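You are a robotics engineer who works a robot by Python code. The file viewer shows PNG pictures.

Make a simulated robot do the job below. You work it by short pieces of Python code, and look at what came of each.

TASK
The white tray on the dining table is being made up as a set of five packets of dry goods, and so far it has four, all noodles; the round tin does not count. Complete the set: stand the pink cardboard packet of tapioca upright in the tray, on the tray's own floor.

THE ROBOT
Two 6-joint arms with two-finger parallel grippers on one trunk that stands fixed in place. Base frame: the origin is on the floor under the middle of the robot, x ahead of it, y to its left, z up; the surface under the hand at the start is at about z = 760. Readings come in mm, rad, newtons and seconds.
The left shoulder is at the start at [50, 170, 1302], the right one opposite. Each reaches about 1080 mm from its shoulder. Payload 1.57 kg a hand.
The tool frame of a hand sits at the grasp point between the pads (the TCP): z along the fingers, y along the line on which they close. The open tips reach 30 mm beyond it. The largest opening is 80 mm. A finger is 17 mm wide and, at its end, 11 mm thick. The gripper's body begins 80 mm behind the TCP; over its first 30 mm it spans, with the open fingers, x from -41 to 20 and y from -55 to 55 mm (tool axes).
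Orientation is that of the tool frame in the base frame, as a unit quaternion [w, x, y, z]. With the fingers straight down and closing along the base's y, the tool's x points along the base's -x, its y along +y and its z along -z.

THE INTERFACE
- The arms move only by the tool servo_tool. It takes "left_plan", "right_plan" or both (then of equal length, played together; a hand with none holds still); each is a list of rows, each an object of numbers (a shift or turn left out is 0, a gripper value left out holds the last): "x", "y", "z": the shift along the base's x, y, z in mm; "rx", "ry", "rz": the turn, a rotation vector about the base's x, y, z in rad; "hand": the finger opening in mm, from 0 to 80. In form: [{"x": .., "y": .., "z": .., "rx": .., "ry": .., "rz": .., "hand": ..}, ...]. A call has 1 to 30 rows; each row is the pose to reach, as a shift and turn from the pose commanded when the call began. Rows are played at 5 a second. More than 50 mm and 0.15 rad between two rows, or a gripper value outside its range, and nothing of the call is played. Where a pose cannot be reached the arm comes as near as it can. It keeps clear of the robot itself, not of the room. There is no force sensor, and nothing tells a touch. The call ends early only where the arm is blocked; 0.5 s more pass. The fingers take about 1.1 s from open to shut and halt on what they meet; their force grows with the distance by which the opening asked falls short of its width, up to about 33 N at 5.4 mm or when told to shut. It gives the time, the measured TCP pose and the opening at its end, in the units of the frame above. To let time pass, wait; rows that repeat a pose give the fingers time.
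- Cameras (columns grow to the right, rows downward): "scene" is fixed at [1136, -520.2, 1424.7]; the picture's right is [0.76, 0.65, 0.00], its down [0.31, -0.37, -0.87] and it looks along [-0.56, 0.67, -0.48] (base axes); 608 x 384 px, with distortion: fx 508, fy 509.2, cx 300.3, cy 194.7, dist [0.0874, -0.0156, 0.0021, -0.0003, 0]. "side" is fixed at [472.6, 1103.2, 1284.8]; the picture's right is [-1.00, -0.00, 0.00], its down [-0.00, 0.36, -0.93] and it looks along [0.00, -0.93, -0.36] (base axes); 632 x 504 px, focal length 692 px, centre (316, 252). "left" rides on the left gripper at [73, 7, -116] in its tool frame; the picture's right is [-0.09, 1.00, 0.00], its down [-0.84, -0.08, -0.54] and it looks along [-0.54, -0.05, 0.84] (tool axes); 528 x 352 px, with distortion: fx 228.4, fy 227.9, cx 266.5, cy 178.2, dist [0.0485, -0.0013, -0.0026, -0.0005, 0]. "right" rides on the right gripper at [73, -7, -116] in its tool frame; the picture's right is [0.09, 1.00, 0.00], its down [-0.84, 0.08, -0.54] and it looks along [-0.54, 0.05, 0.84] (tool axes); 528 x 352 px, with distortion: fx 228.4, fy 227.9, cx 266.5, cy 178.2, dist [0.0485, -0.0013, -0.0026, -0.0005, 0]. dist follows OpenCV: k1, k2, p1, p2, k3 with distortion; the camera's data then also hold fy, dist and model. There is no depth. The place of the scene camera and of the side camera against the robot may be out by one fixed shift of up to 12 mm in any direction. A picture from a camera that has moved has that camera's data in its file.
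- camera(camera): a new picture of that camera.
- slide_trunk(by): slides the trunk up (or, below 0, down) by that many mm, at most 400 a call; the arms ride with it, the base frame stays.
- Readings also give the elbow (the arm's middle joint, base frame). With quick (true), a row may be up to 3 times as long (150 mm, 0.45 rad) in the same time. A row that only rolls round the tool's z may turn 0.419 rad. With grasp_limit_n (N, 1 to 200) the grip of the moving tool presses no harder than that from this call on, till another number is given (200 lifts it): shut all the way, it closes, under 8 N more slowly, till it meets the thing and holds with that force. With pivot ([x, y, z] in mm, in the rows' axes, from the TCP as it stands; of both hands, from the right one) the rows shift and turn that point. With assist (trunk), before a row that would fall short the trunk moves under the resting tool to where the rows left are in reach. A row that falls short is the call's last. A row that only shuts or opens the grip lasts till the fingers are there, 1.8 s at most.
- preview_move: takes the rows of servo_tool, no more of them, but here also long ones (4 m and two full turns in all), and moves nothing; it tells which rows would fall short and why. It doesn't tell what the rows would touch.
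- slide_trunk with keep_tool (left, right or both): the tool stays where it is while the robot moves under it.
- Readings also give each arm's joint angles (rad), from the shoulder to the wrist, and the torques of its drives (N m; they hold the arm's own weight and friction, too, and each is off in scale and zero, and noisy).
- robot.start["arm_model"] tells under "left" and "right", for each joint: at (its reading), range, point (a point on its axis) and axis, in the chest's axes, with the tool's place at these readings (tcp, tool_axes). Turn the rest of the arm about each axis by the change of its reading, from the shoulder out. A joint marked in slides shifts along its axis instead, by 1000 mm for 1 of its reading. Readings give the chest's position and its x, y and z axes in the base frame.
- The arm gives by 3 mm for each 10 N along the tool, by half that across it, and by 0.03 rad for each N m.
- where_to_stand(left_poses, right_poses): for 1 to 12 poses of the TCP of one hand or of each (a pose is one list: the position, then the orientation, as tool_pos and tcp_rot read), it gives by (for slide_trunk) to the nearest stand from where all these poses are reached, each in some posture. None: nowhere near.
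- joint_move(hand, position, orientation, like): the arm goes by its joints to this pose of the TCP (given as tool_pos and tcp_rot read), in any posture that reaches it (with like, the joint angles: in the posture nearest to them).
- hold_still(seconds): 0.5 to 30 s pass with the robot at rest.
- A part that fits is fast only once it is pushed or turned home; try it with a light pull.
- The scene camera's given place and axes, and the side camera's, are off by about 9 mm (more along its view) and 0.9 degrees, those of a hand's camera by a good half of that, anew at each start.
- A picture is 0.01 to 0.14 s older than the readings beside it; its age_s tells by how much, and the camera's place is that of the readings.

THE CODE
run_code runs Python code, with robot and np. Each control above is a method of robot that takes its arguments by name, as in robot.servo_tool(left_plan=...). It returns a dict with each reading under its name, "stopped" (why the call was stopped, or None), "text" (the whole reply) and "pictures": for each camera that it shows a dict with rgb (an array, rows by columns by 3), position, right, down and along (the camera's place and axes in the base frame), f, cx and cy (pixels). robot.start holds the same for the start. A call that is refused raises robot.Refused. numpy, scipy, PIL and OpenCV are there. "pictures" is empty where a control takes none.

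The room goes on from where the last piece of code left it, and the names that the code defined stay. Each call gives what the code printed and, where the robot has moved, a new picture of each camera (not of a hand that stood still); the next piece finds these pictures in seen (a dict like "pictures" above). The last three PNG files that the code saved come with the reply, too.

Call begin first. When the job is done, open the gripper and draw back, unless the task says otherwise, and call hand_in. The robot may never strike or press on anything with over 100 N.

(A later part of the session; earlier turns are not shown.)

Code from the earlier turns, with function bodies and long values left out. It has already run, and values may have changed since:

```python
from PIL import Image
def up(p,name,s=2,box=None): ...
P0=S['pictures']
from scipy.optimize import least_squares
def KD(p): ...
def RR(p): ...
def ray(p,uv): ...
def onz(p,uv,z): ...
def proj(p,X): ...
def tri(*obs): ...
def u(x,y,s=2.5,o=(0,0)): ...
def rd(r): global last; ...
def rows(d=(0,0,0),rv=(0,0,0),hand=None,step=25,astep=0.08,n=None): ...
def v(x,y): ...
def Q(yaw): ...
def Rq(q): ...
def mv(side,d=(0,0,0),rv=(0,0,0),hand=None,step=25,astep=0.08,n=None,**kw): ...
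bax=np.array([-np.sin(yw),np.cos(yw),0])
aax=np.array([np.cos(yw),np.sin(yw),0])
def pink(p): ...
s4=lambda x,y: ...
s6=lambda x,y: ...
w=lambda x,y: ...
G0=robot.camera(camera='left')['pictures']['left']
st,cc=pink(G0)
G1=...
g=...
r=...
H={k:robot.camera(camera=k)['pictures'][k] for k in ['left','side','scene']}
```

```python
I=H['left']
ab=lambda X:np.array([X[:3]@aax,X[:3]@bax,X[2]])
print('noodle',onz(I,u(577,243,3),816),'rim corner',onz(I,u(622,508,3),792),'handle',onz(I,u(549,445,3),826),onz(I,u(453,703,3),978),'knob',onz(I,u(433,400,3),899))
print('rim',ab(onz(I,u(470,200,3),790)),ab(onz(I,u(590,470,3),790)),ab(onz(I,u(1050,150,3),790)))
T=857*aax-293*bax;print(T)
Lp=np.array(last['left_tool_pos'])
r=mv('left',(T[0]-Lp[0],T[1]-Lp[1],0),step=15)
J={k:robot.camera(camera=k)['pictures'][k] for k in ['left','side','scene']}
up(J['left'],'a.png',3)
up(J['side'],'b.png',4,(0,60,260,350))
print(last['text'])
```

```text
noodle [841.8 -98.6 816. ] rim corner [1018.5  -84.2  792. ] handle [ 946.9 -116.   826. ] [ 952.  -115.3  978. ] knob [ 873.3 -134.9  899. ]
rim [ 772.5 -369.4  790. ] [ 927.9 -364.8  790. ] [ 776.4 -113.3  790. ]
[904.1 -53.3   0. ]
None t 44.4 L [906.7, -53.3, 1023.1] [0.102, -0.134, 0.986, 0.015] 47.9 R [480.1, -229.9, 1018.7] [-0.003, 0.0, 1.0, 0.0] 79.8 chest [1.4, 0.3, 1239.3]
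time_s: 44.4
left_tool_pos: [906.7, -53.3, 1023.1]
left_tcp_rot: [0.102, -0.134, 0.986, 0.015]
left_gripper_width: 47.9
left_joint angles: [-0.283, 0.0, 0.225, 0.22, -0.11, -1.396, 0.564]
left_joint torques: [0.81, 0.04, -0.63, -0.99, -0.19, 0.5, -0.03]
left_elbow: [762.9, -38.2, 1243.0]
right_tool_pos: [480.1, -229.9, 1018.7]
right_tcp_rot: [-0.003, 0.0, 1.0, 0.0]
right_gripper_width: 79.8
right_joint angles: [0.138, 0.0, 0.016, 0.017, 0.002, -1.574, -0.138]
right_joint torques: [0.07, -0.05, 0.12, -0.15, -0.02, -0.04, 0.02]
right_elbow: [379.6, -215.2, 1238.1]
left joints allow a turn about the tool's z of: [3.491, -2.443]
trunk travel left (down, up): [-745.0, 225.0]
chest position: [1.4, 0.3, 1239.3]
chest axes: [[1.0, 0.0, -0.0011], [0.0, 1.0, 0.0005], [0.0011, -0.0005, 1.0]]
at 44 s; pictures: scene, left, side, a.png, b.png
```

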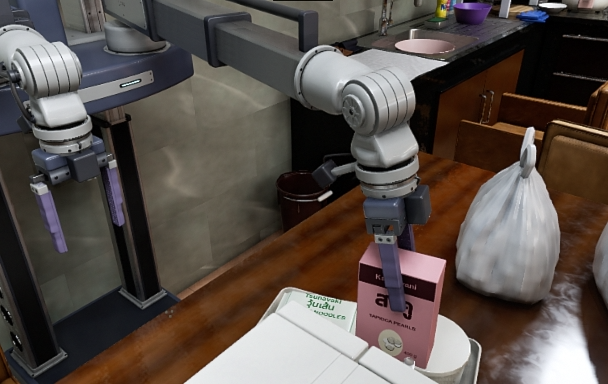

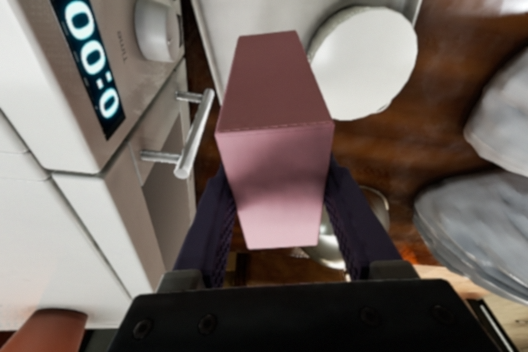

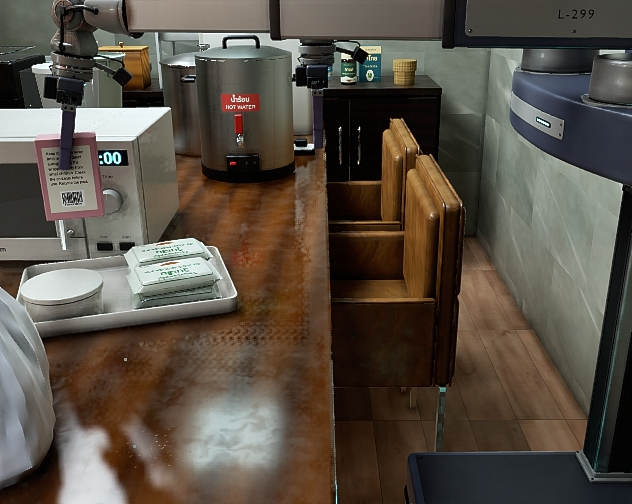

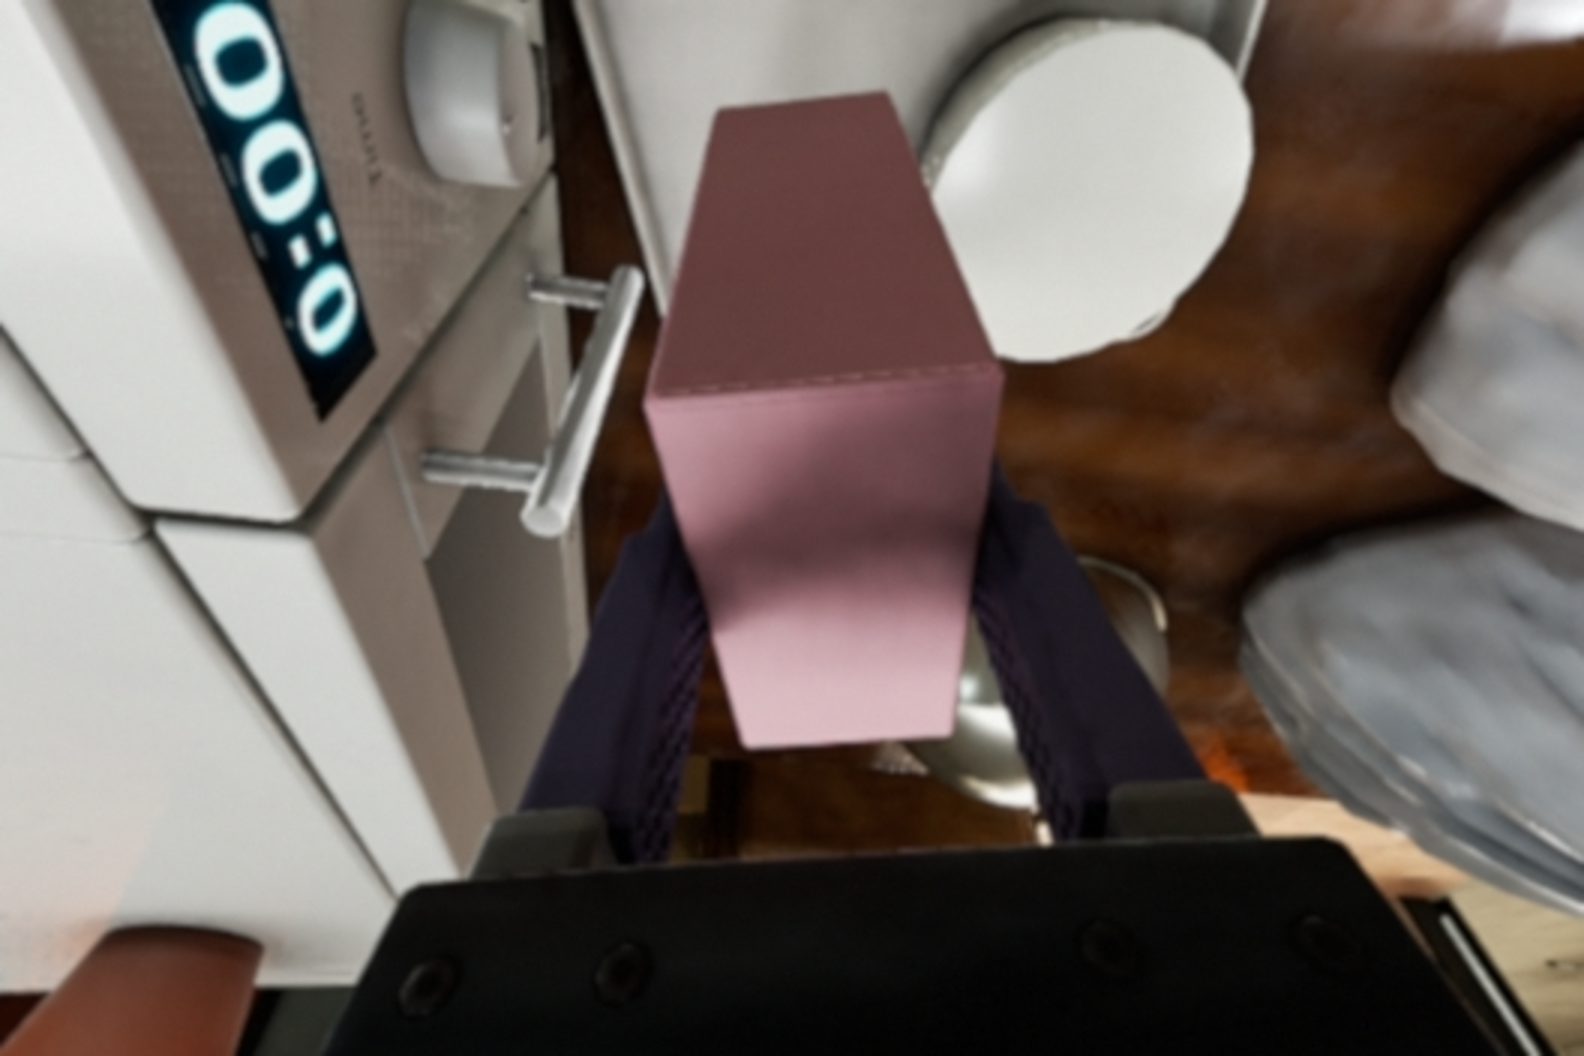

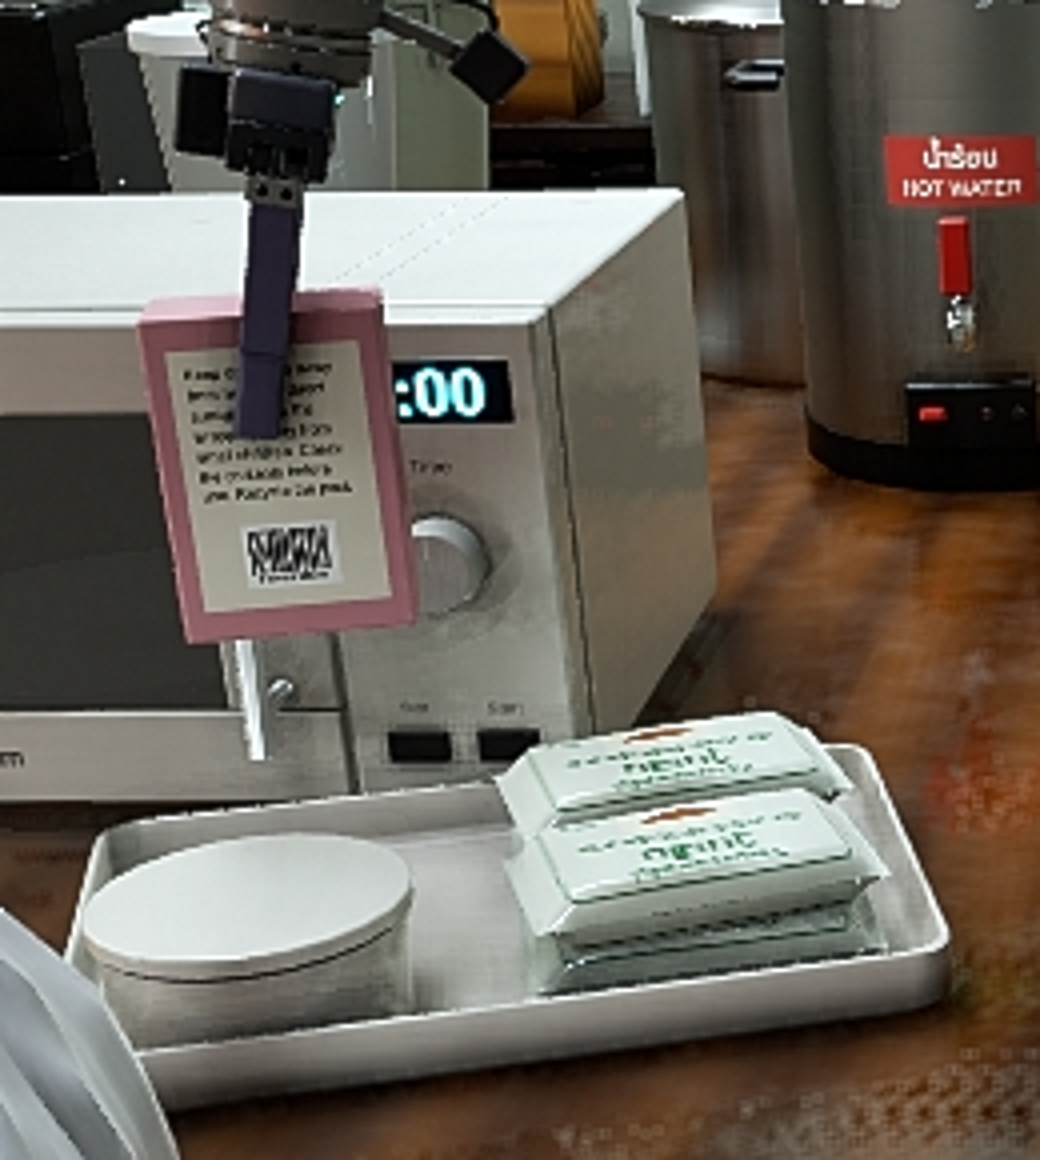

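```python
K_=J['left'];z0=last['left_tool_pos'][2]
k3=lambda x,y:u(x,y,3)
top=[ab(onz(K_,k3(*q),z0+21)) for q in [(646,401),(1000,371),(952,737),(745,749)]]
bot=[ab(onz(K_,k3(*q),z0-119)) for q in [(717,109),(887,92)]]
print(np.array(top),np.array(bot))
pts=np.array([ab(onz(K_,k3(*q),820))[:2] for q in [(935,188),(985,100),(1060,35),(1140,22),(1215,55),(1252,140),(1225,240),(1120,340),(1030,362)]])
s=least_squares(lambda p:np.linalg.norm(pts-p[:2],axis=1)-p[2],[880,-177,65]);print('tin',s.x)
h1=tri((K_,k3(545,520)),(I,k3(453,703)));h2=tri((K_,k3(627,272)),(I,k3(549,445)));print('handle',ab(h1[0]),ab(h2[0]))
print('knob',ab(tri((K_,k3(520,95)),(I,k3(433,400)))[0]))
print('rim',ab(onz(K_,k3(585,20),790)),ab(onz(K_,k3(660,290),790)))
print('mw',ab(tri((K_,k3(300,525)),(I,k3(257,752)))[0]))
```

```text
[[ 813.7 -311.  1044.1]
 [ 814.  -264.2 1044.1]
 [ 909.3 -264.3 1044.1]
 [ 908.9 -311.7 1044.1]] [[ 813.3 -310.2  904.1]
 [ 813.8 -263.8  904.1]]
tin [ 888.1 -173.6   66. ]
handle [ 899.3 -374.   969.6] [ 893.8 -372.9  809. ]
knob [ 807.2 -364.7  896.5]
rim [ 806.6 -366.8  790. ] [ 912.3 -364.   790. ]
mw [ 862.6 -406.7 1006.5]
at 44 s; pictures: none, as the robot has not moved
```

```python
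r=rd(robot.slide_trunk(by=-70));print(r['left_joint torques'])
r=rd(robot.slide_trunk(by=-55));print(r['left_joint torques'])
M={k:robot.camera(camera=k)['pictures'][k] for k in ['left','side','scene']}
up(M['left'],'a.png',3)
up(M['side'],'b.png',4,(0,60,260,350))
```

```text
None t 45.6 L [904.4, -53.1, 953.1] [0.103, -0.134, 0.986, 0.015] 47.9 R [480.2, -229.4, 948.4] [-0.003, 0.0, 1.0, 0.0] 79.8 chest [2.0, 0.5, 1169.2]
[-0.28, 0.03, 0.23, 0.07, -0.2, 0.39, 0.03]
None t 46.9 L [903.4, -53.2, 899.1] [0.103, -0.134, 0.986, 0.015] 47.9 R [479.9, -230.3, 895.7] [-0.003, 0.0, 1.0, 0.0] 79.8 chest [1.3, -0.1, 1115.5]
[0.35, 0.03, 0.34, -0.31, -0.18, 0.39, 0.02]
at 47 s; pictures: scene, right, left, side, a.png, b.png
```

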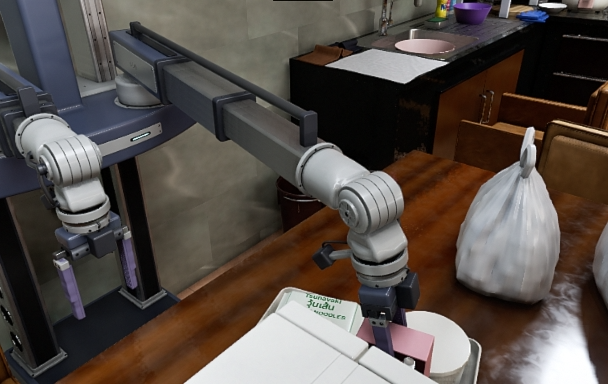

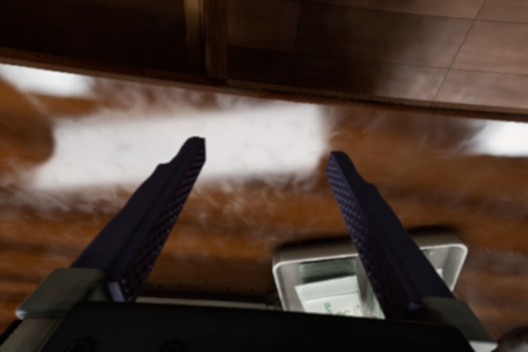

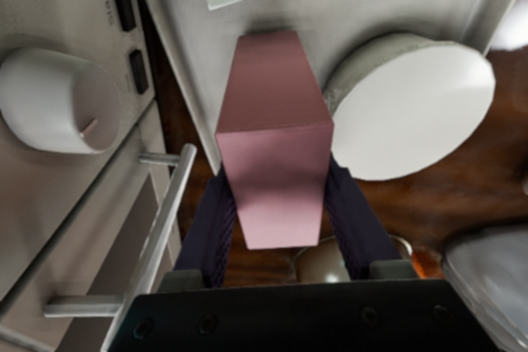

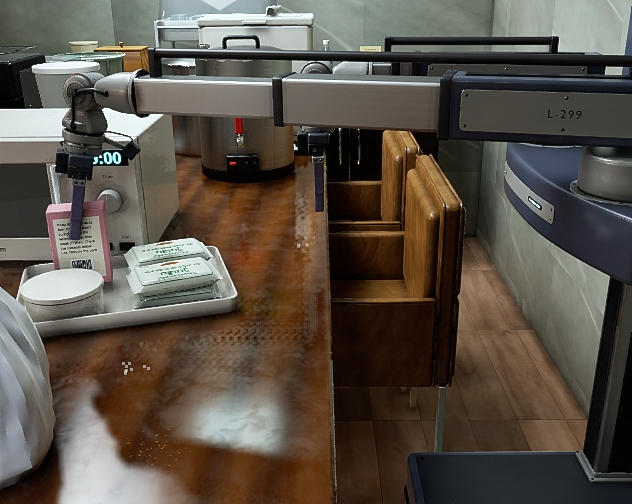

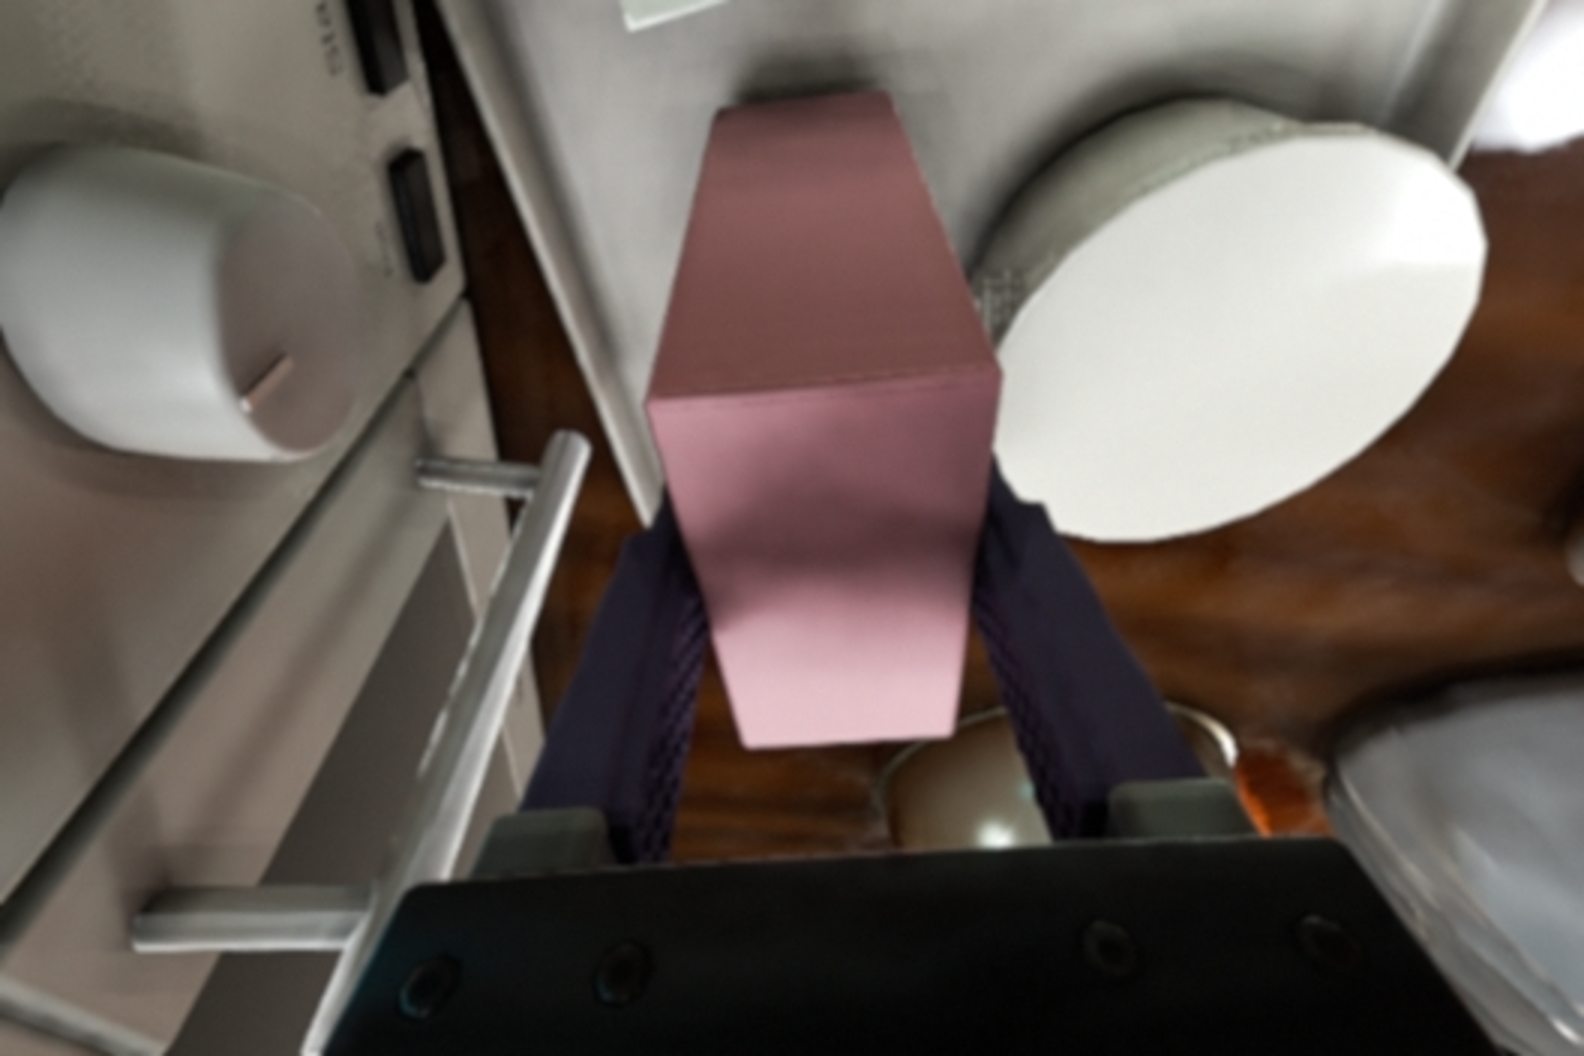

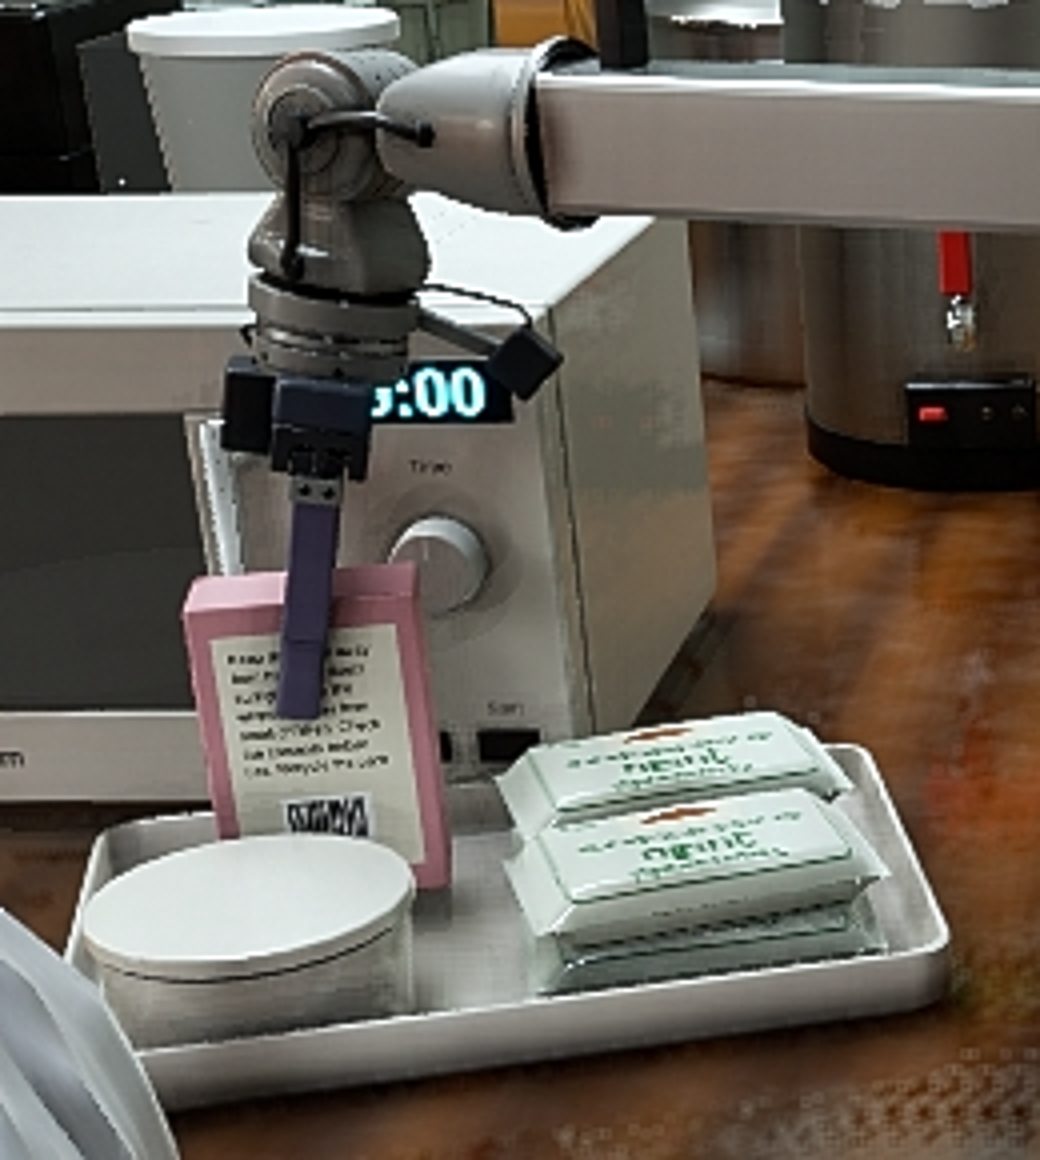

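```python
def probe(r):
    g=robot.camera(camera='left')['pictures']['left']
    print(r['time_s'],r['left_tool_pos'],r['left_tcp_rot'],r['chest position'][2],r['left_joint torques'],pink(g)[0][:4]);return g
for dz in (-9,-3,-3,-2,-2):
    r=robot.slide_trunk(by=dz);last=r;g=probe(r)
    tq=r['left_joint torques']
    if abs(tq[5]-0.4)>0.2 or abs(tq[4]+0.19)>0.2 or r['left_tool_pos'][2]<880.5: break
up(g,'a.png',3)
up(robot.camera(camera='side')['pictures']['side'],'b.png',6,(0,170,180,340))
```

```text
47.5 [905.8, -53.8, 889.4] [0.103, -0.134, 0.986, 0.015] 1106.3 [-0.07, 0.02, 0.05, -0.6, -0.22, 0.39, 0.03] [238 195  84  54]
48.1 [905.4, -53.9, 886.9] [0.102, -0.134, 0.986, 0.015] 1104.4 [0.07, 0.03, 0.36, 0.35, -0.12, 0.3, 0.01] [238 195  84  54]
48.8 [905.4, -54.6, 883.8] [0.102, -0.134, 0.986, 0.015] 1101.3 [0.37, 0.03, 0.23, 0.17, -0.18, 0.39, 0.01] [238 193  84  56]
49.6 [904.7, -53.3, 882.9] [0.102, -0.135, 0.986, 0.012] 1098.9 [-1.19, 0.04, -0.69, -0.97, 0.12, -0.24, 0.03] [238 193  84  56]
at 50 s; pictures: scene, right, left, side, a.png, b.png
```

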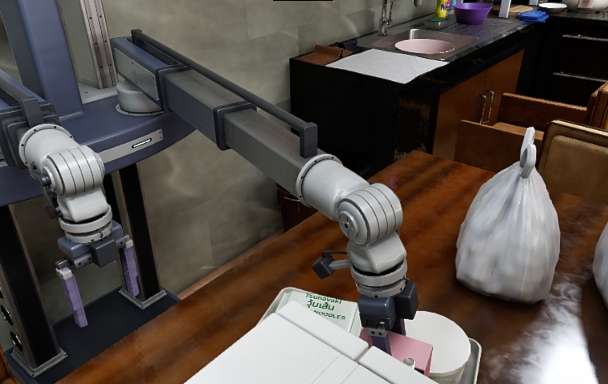

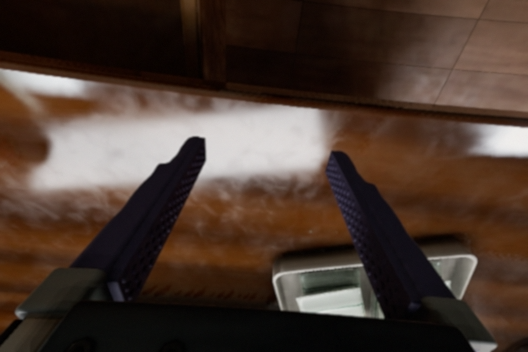

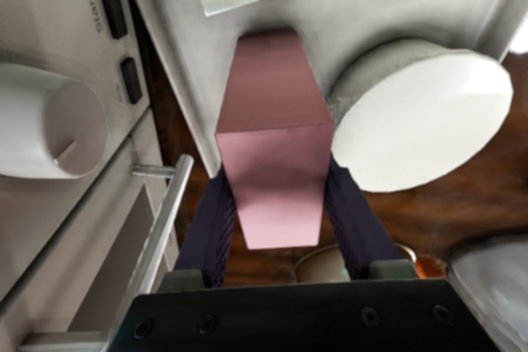

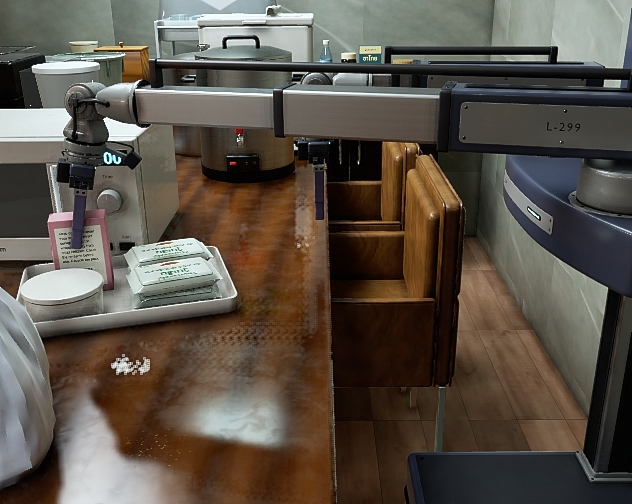

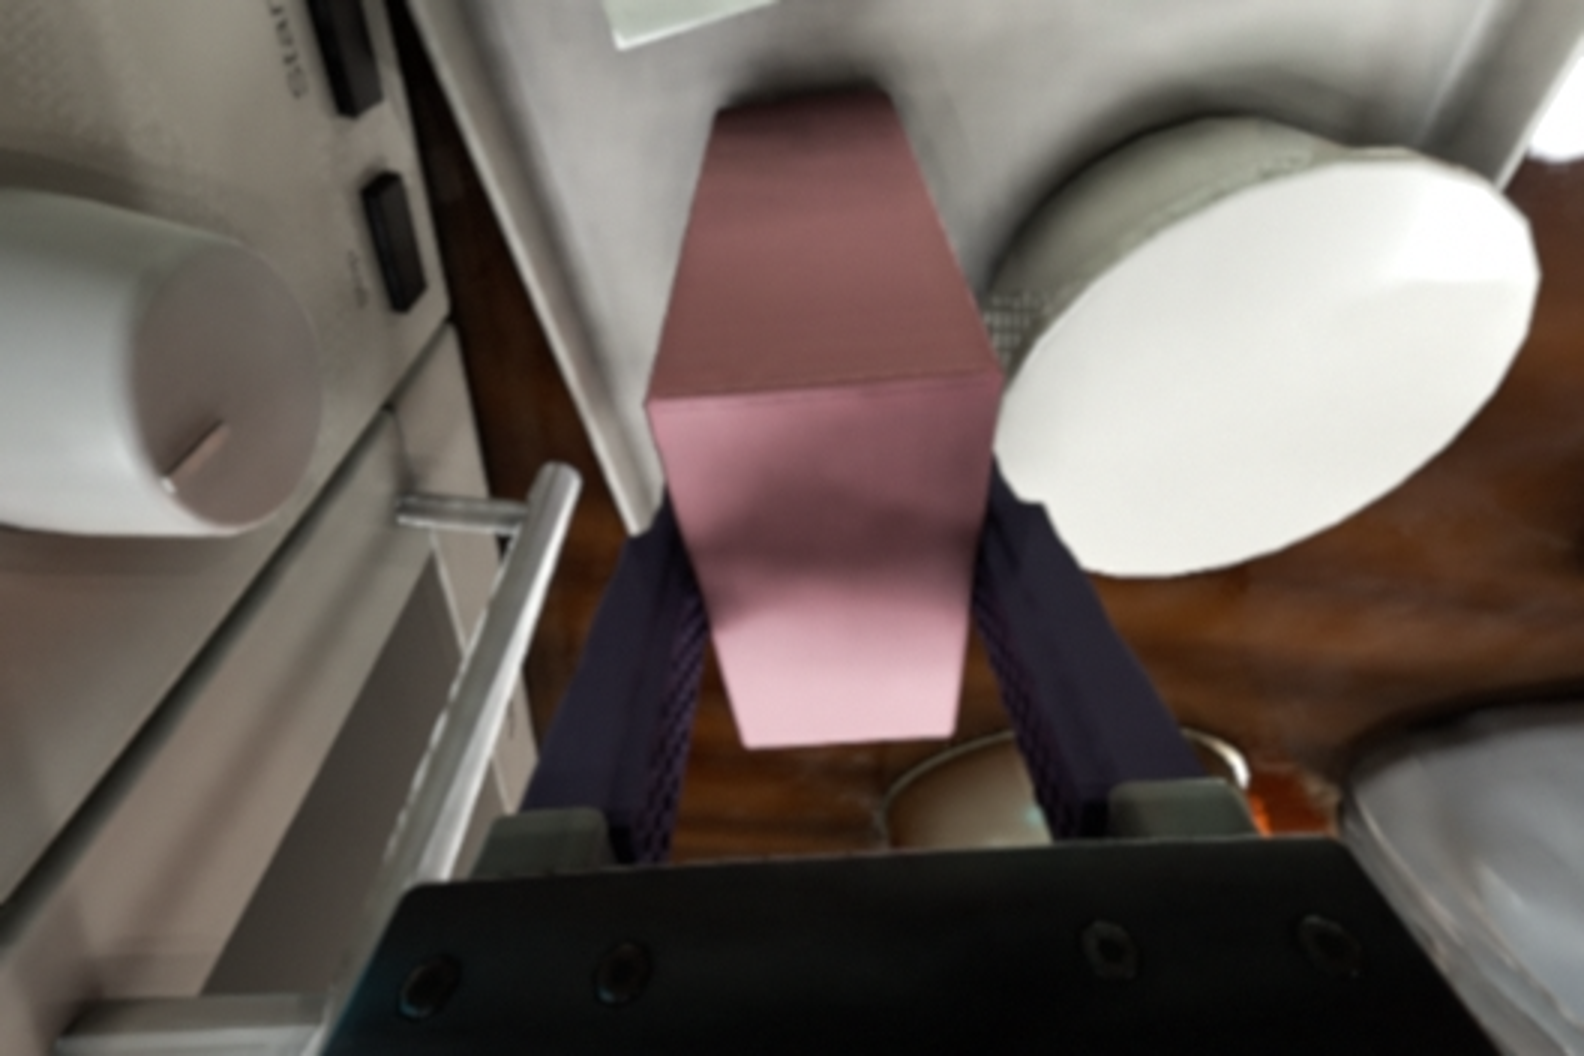

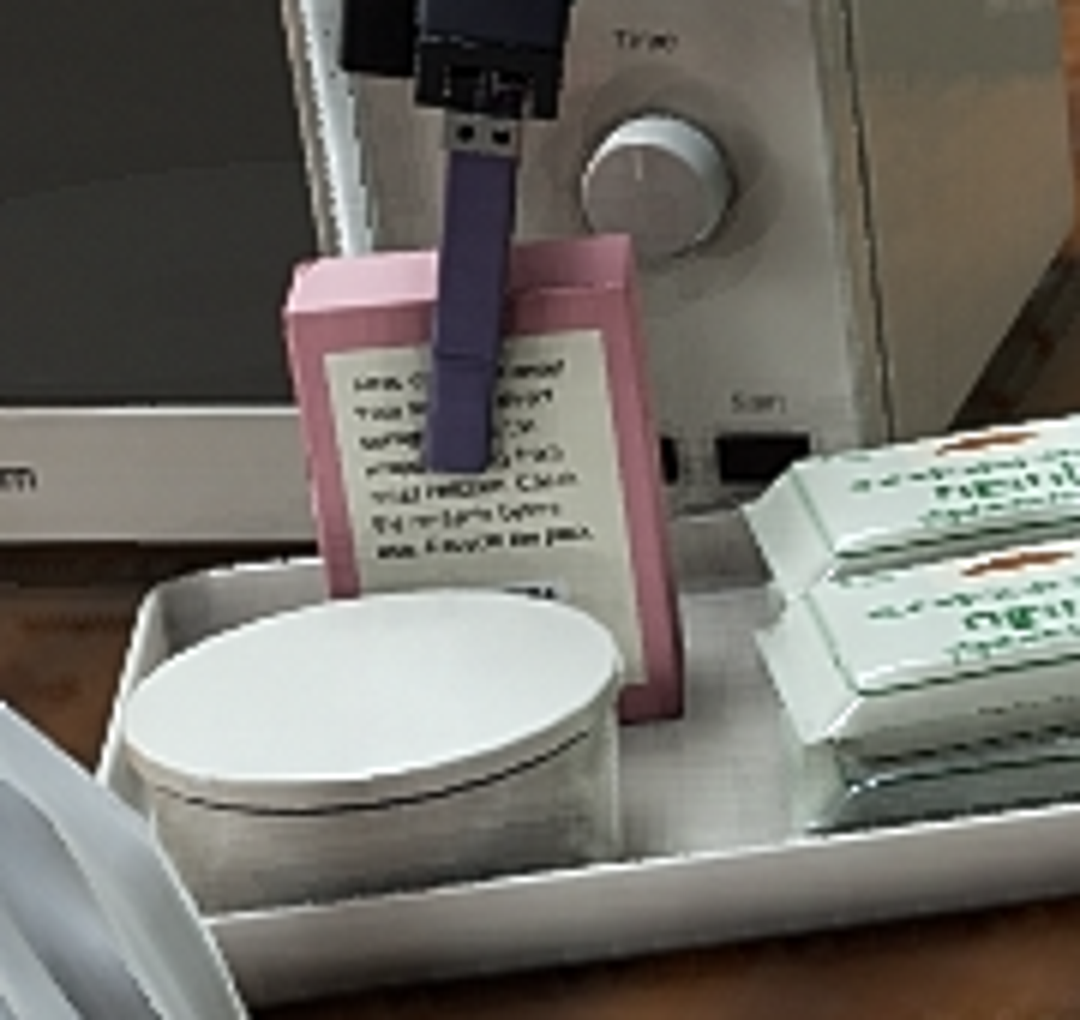

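```python
r=rd(robot.servo_tool(left_plan=[{'hand':h} for h in (52,57,62,67,72,72)]))
r=rd(robot.hold_still(seconds=0.5));print(r['left_joint torques'])
up(robot.camera(camera='left')['pictures']['left'],'a.png',3)
```

```text
None t 51.4 L [903.9, -53.8, 881.7] [0.103, -0.134, 0.985, 0.016] 71.3 R [479.1, -230.9, 877.2] [-0.003, 0.0, 1.0, 0.0] 79.8 chest [0.3, 0.2, 1097.3]
None t 51.9 L [904.0, -53.8, 881.7] [0.103, -0.134, 0.985, 0.016] 71.3 R [479.1, -230.9, 877.2] [-0.003, 0.0, 1.0, 0.0] 79.8 chest [0.3, 0.2, 1097.3]
[0.31, 0.03, 0.16, 0.02, -0.11, 0.21, 0.03]
at 52 s; pictures: scene, left, side, a.png
```

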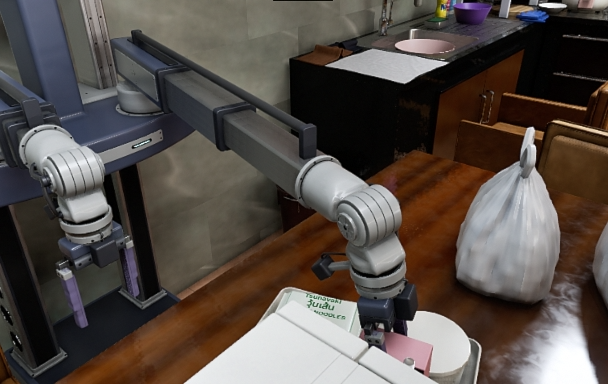

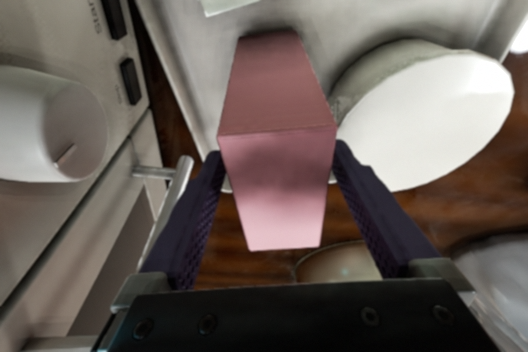

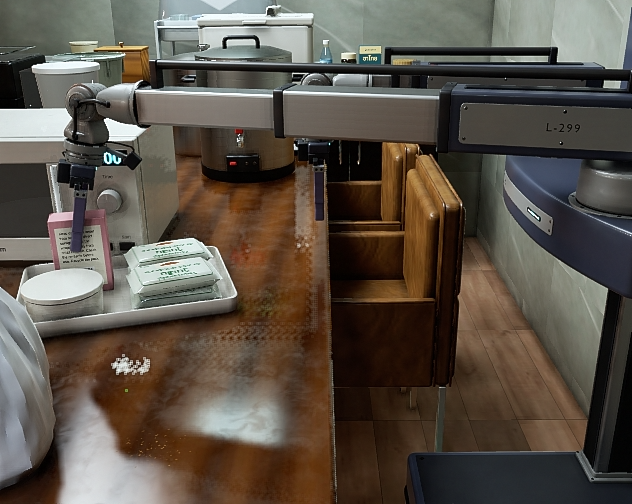

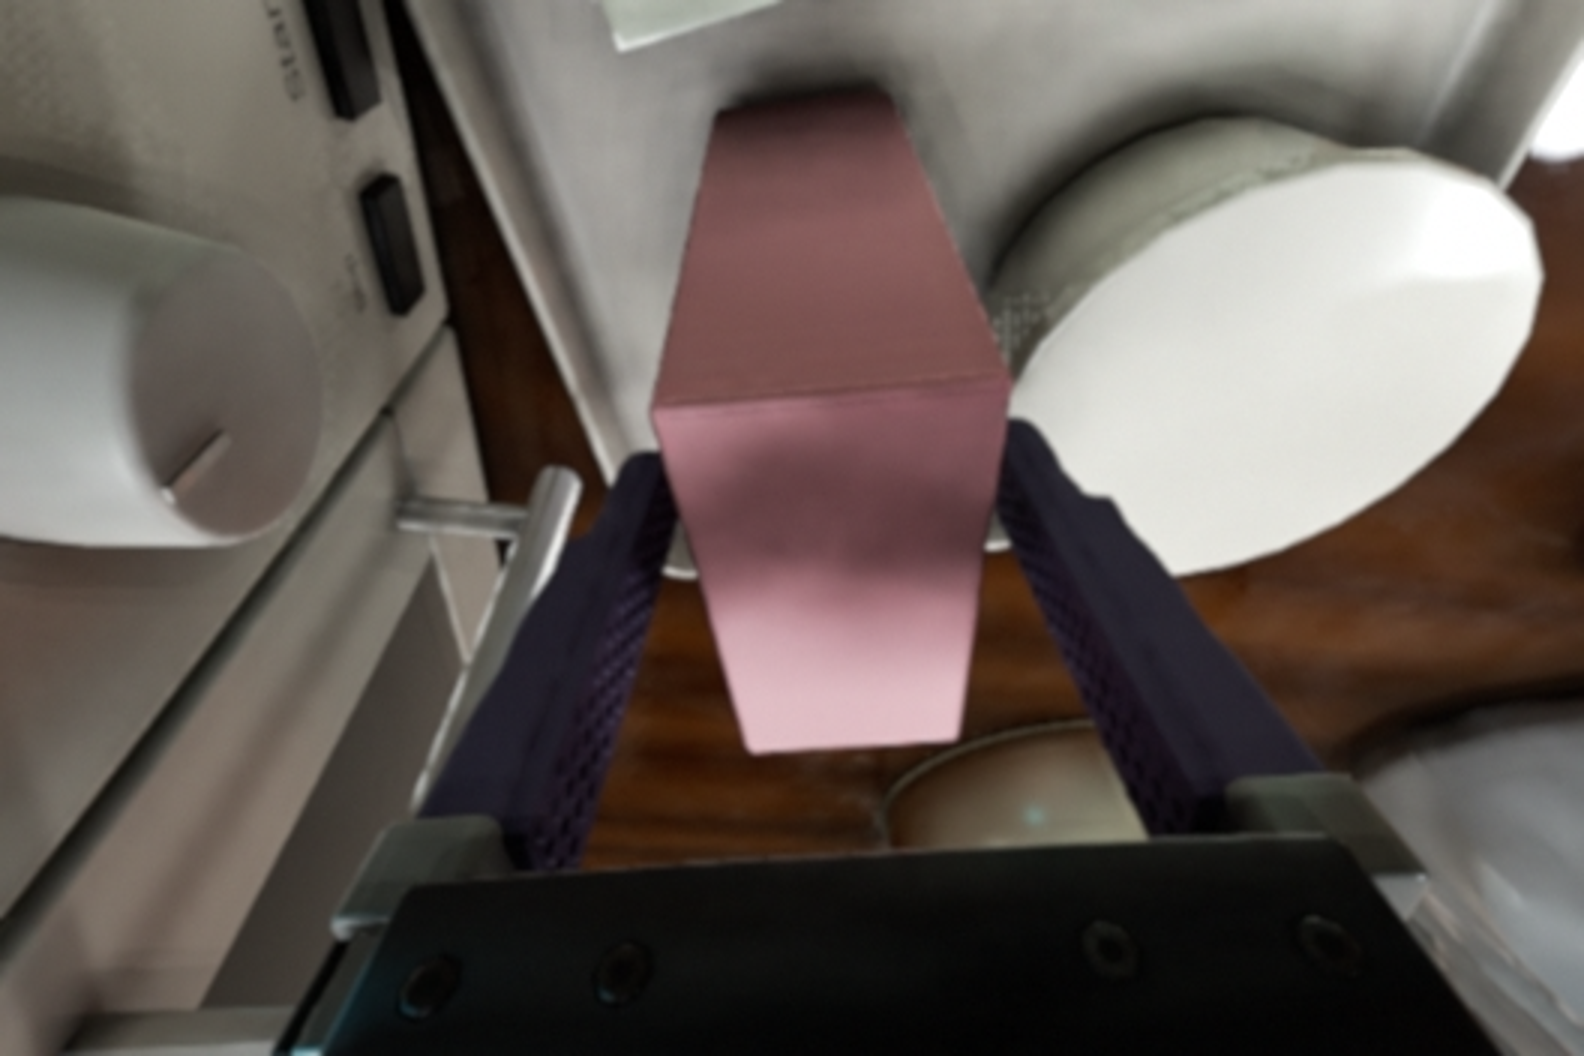

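```python
r=rd(robot.slide_trunk(by=80))
r=rd(robot.slide_trunk(by=140))
r=mv('left',(-130,30,0),hand=80,step=20)
N={k:robot.camera(camera=k)['pictures'][k] for k in ['left','side','scene']}
up(N['left'],'a.png',3)
up(N['side'],'b.png',5,(0,130,260,350))
```

```text
None t 53.4 L [905.2, -52.4, 961.4] [0.103, -0.134, 0.985, 0.016] 71.3 R [479.9, -229.0, 957.6] [-0.003, 0.0, 1.0, 0.0] 79.8 chest [1.7, -0.7, 1176.5]
None t 55.6 L [906.0, -54.2, 1100.3] [0.103, -0.134, 0.985, 0.016] 71.3 R [480.3, -229.3, 1096.8] [-0.003, 0.0, 1.0, 0.0] 79.8 chest [1.7, -1.0, 1316.9]
None t 58.1 L [775.2, -21.6, 1100.8] [0.103, -0.134, 0.985, 0.017] 79.9 R [480.1, -229.2, 1097.0] [-0.003, 0.0, 1.0, 0.0] 79.8 chest [1.4, -0.9, 1316.9]
at 58 s; pictures: scene, right, left, side, a.png, b.png
```

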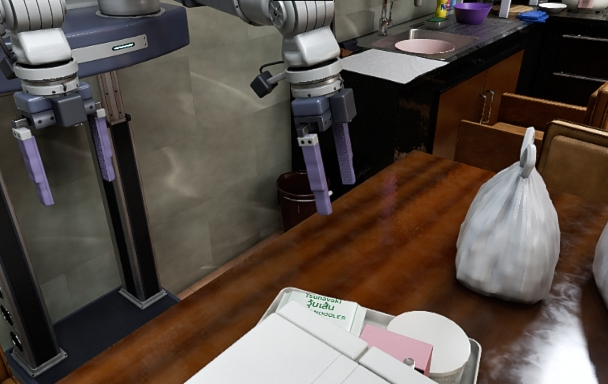

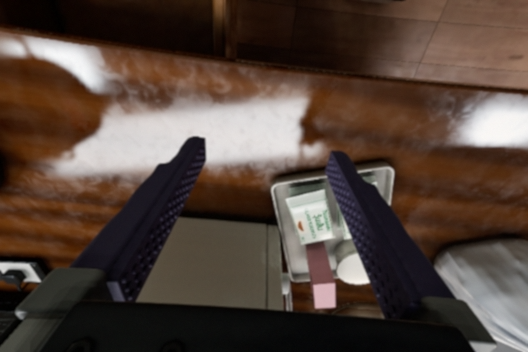

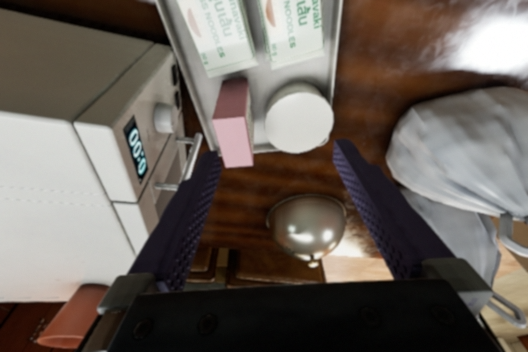

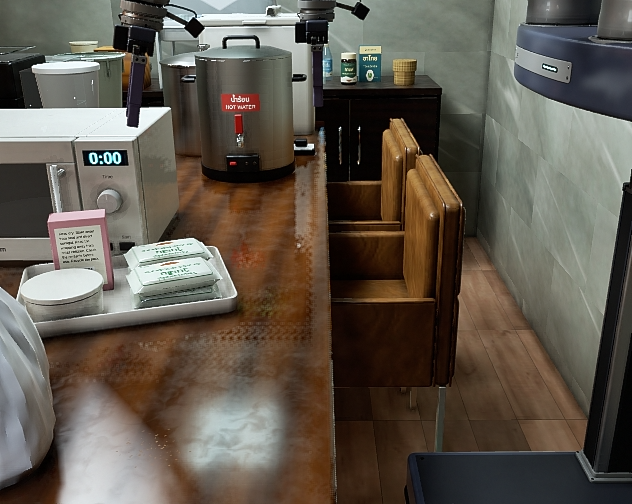

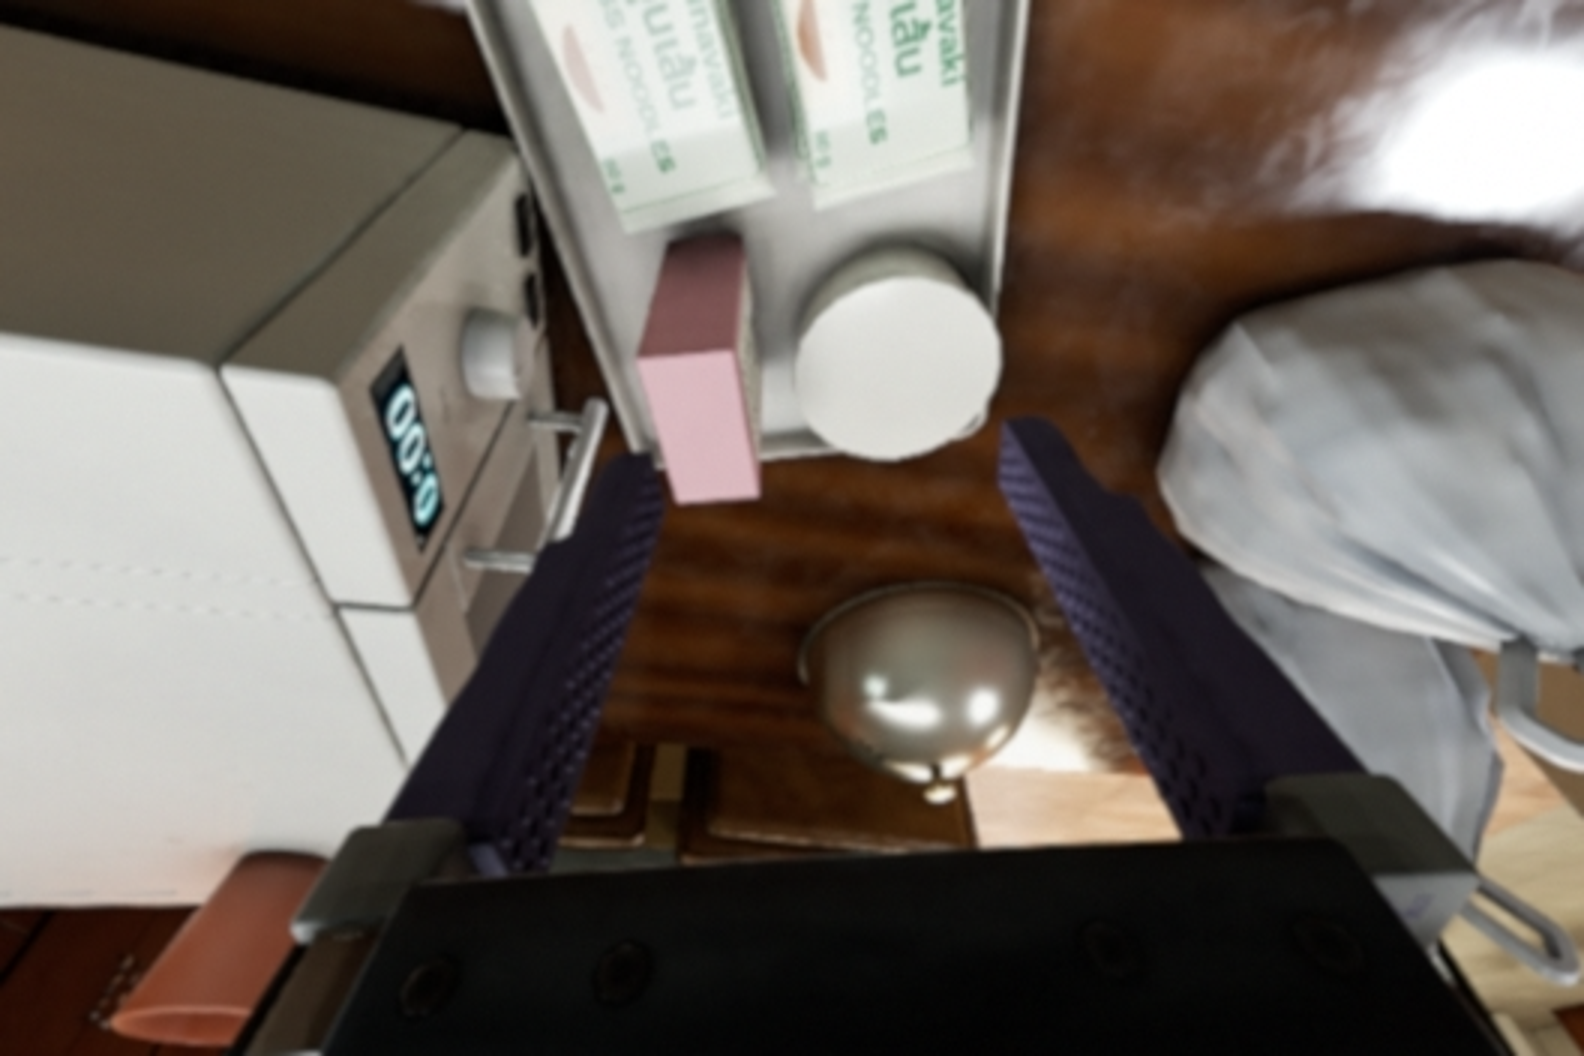

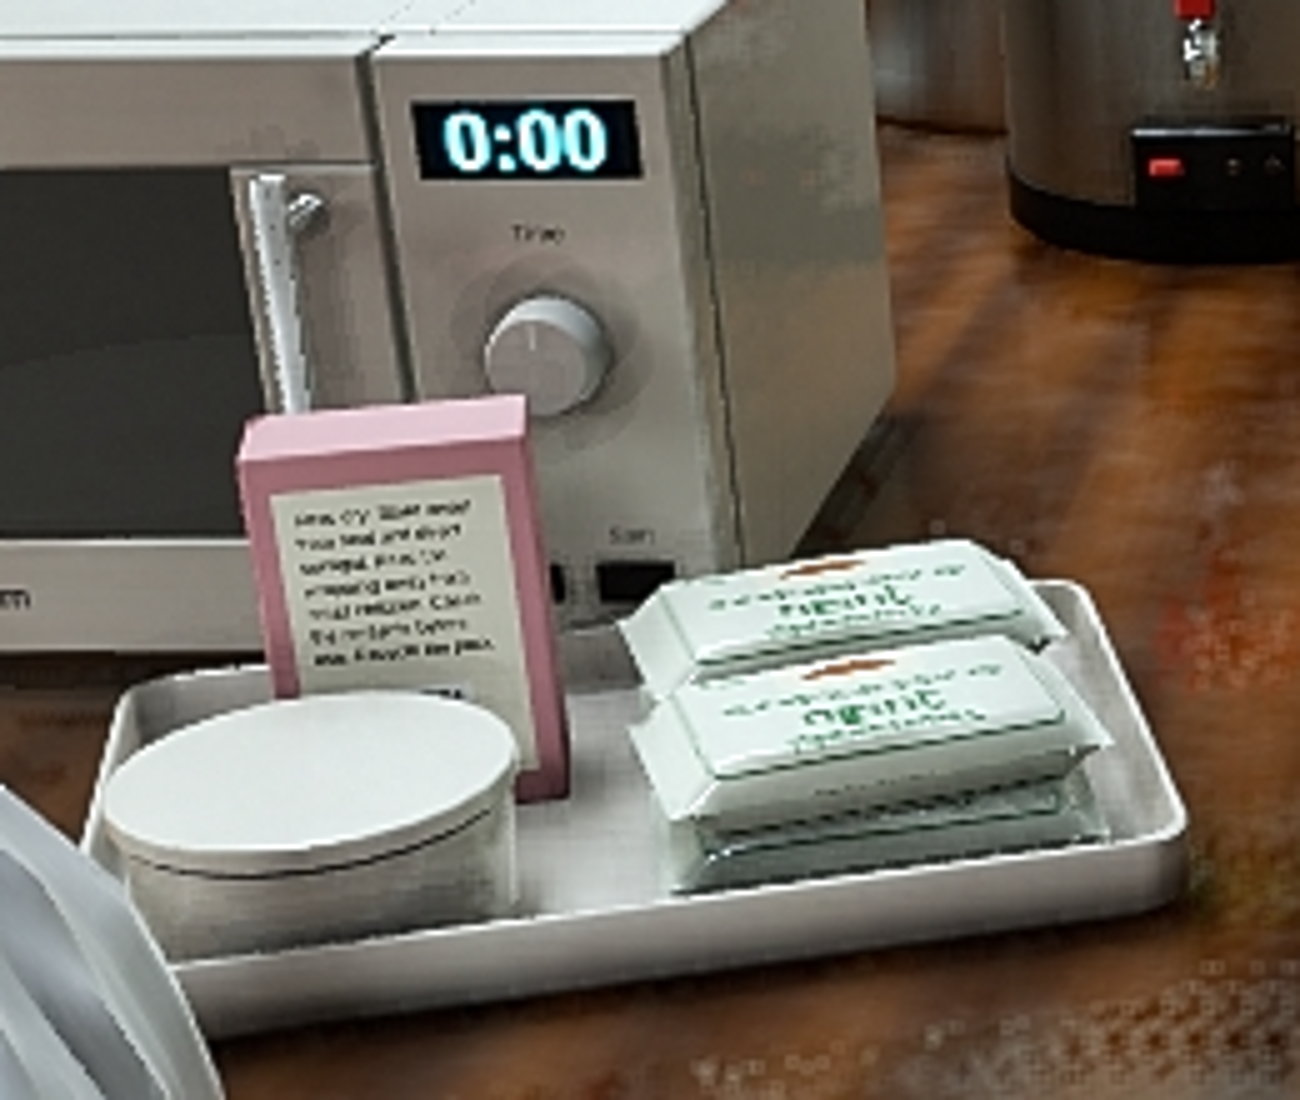

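```python
r=mv('left',(-230,230,0),step=25)
r=rd(robot.hold_still(seconds=4))
Z={k:robot.camera(camera=k)['pictures'][k] for k in ['side','scene']}
for k in Z: print(k,pink(N[k]),pink(Z[k]))
Image.fromarray(np.hstack([P0['side']['rgb'],Z['side']['rgb']])).save('a.png')
```

```text
None t 61.5 L [544.9, 205.8, 1101.7] [0.104, -0.134, 0.985, 0.015] 79.9 R [479.8, -228.9, 1097.2] [-0.002, 0.0, 1.0, 0.0] 79.8 chest [0.6, -0.1, 1316.3]
None t 65.5 L [544.8, 205.8, 1101.7] [0.104, -0.134, 0.985, 0.015] 79.9 R [479.3, -229.8, 1097.9] [-0.002, 0.0, 1.0, 0.0] 79.8 chest [0.5, -0.1, 1316.3]
side (array([ 47, 212,  64,  66, 904], dtype=int32), array([ 78. , 232.3])) (array([ 47, 213,  64,  65, 910], dtype=int32), array([ 78.1, 232.2]))
scene (array([ 360,  324,   73,   50, 1576], dtype=int32), array([398. , 345.4])) (array([ 360,  324,   73,   49, 1582], dtype=int32), array([398.1, 345.4]))
at 65 s; pictures: scene, left, side, a.png
```

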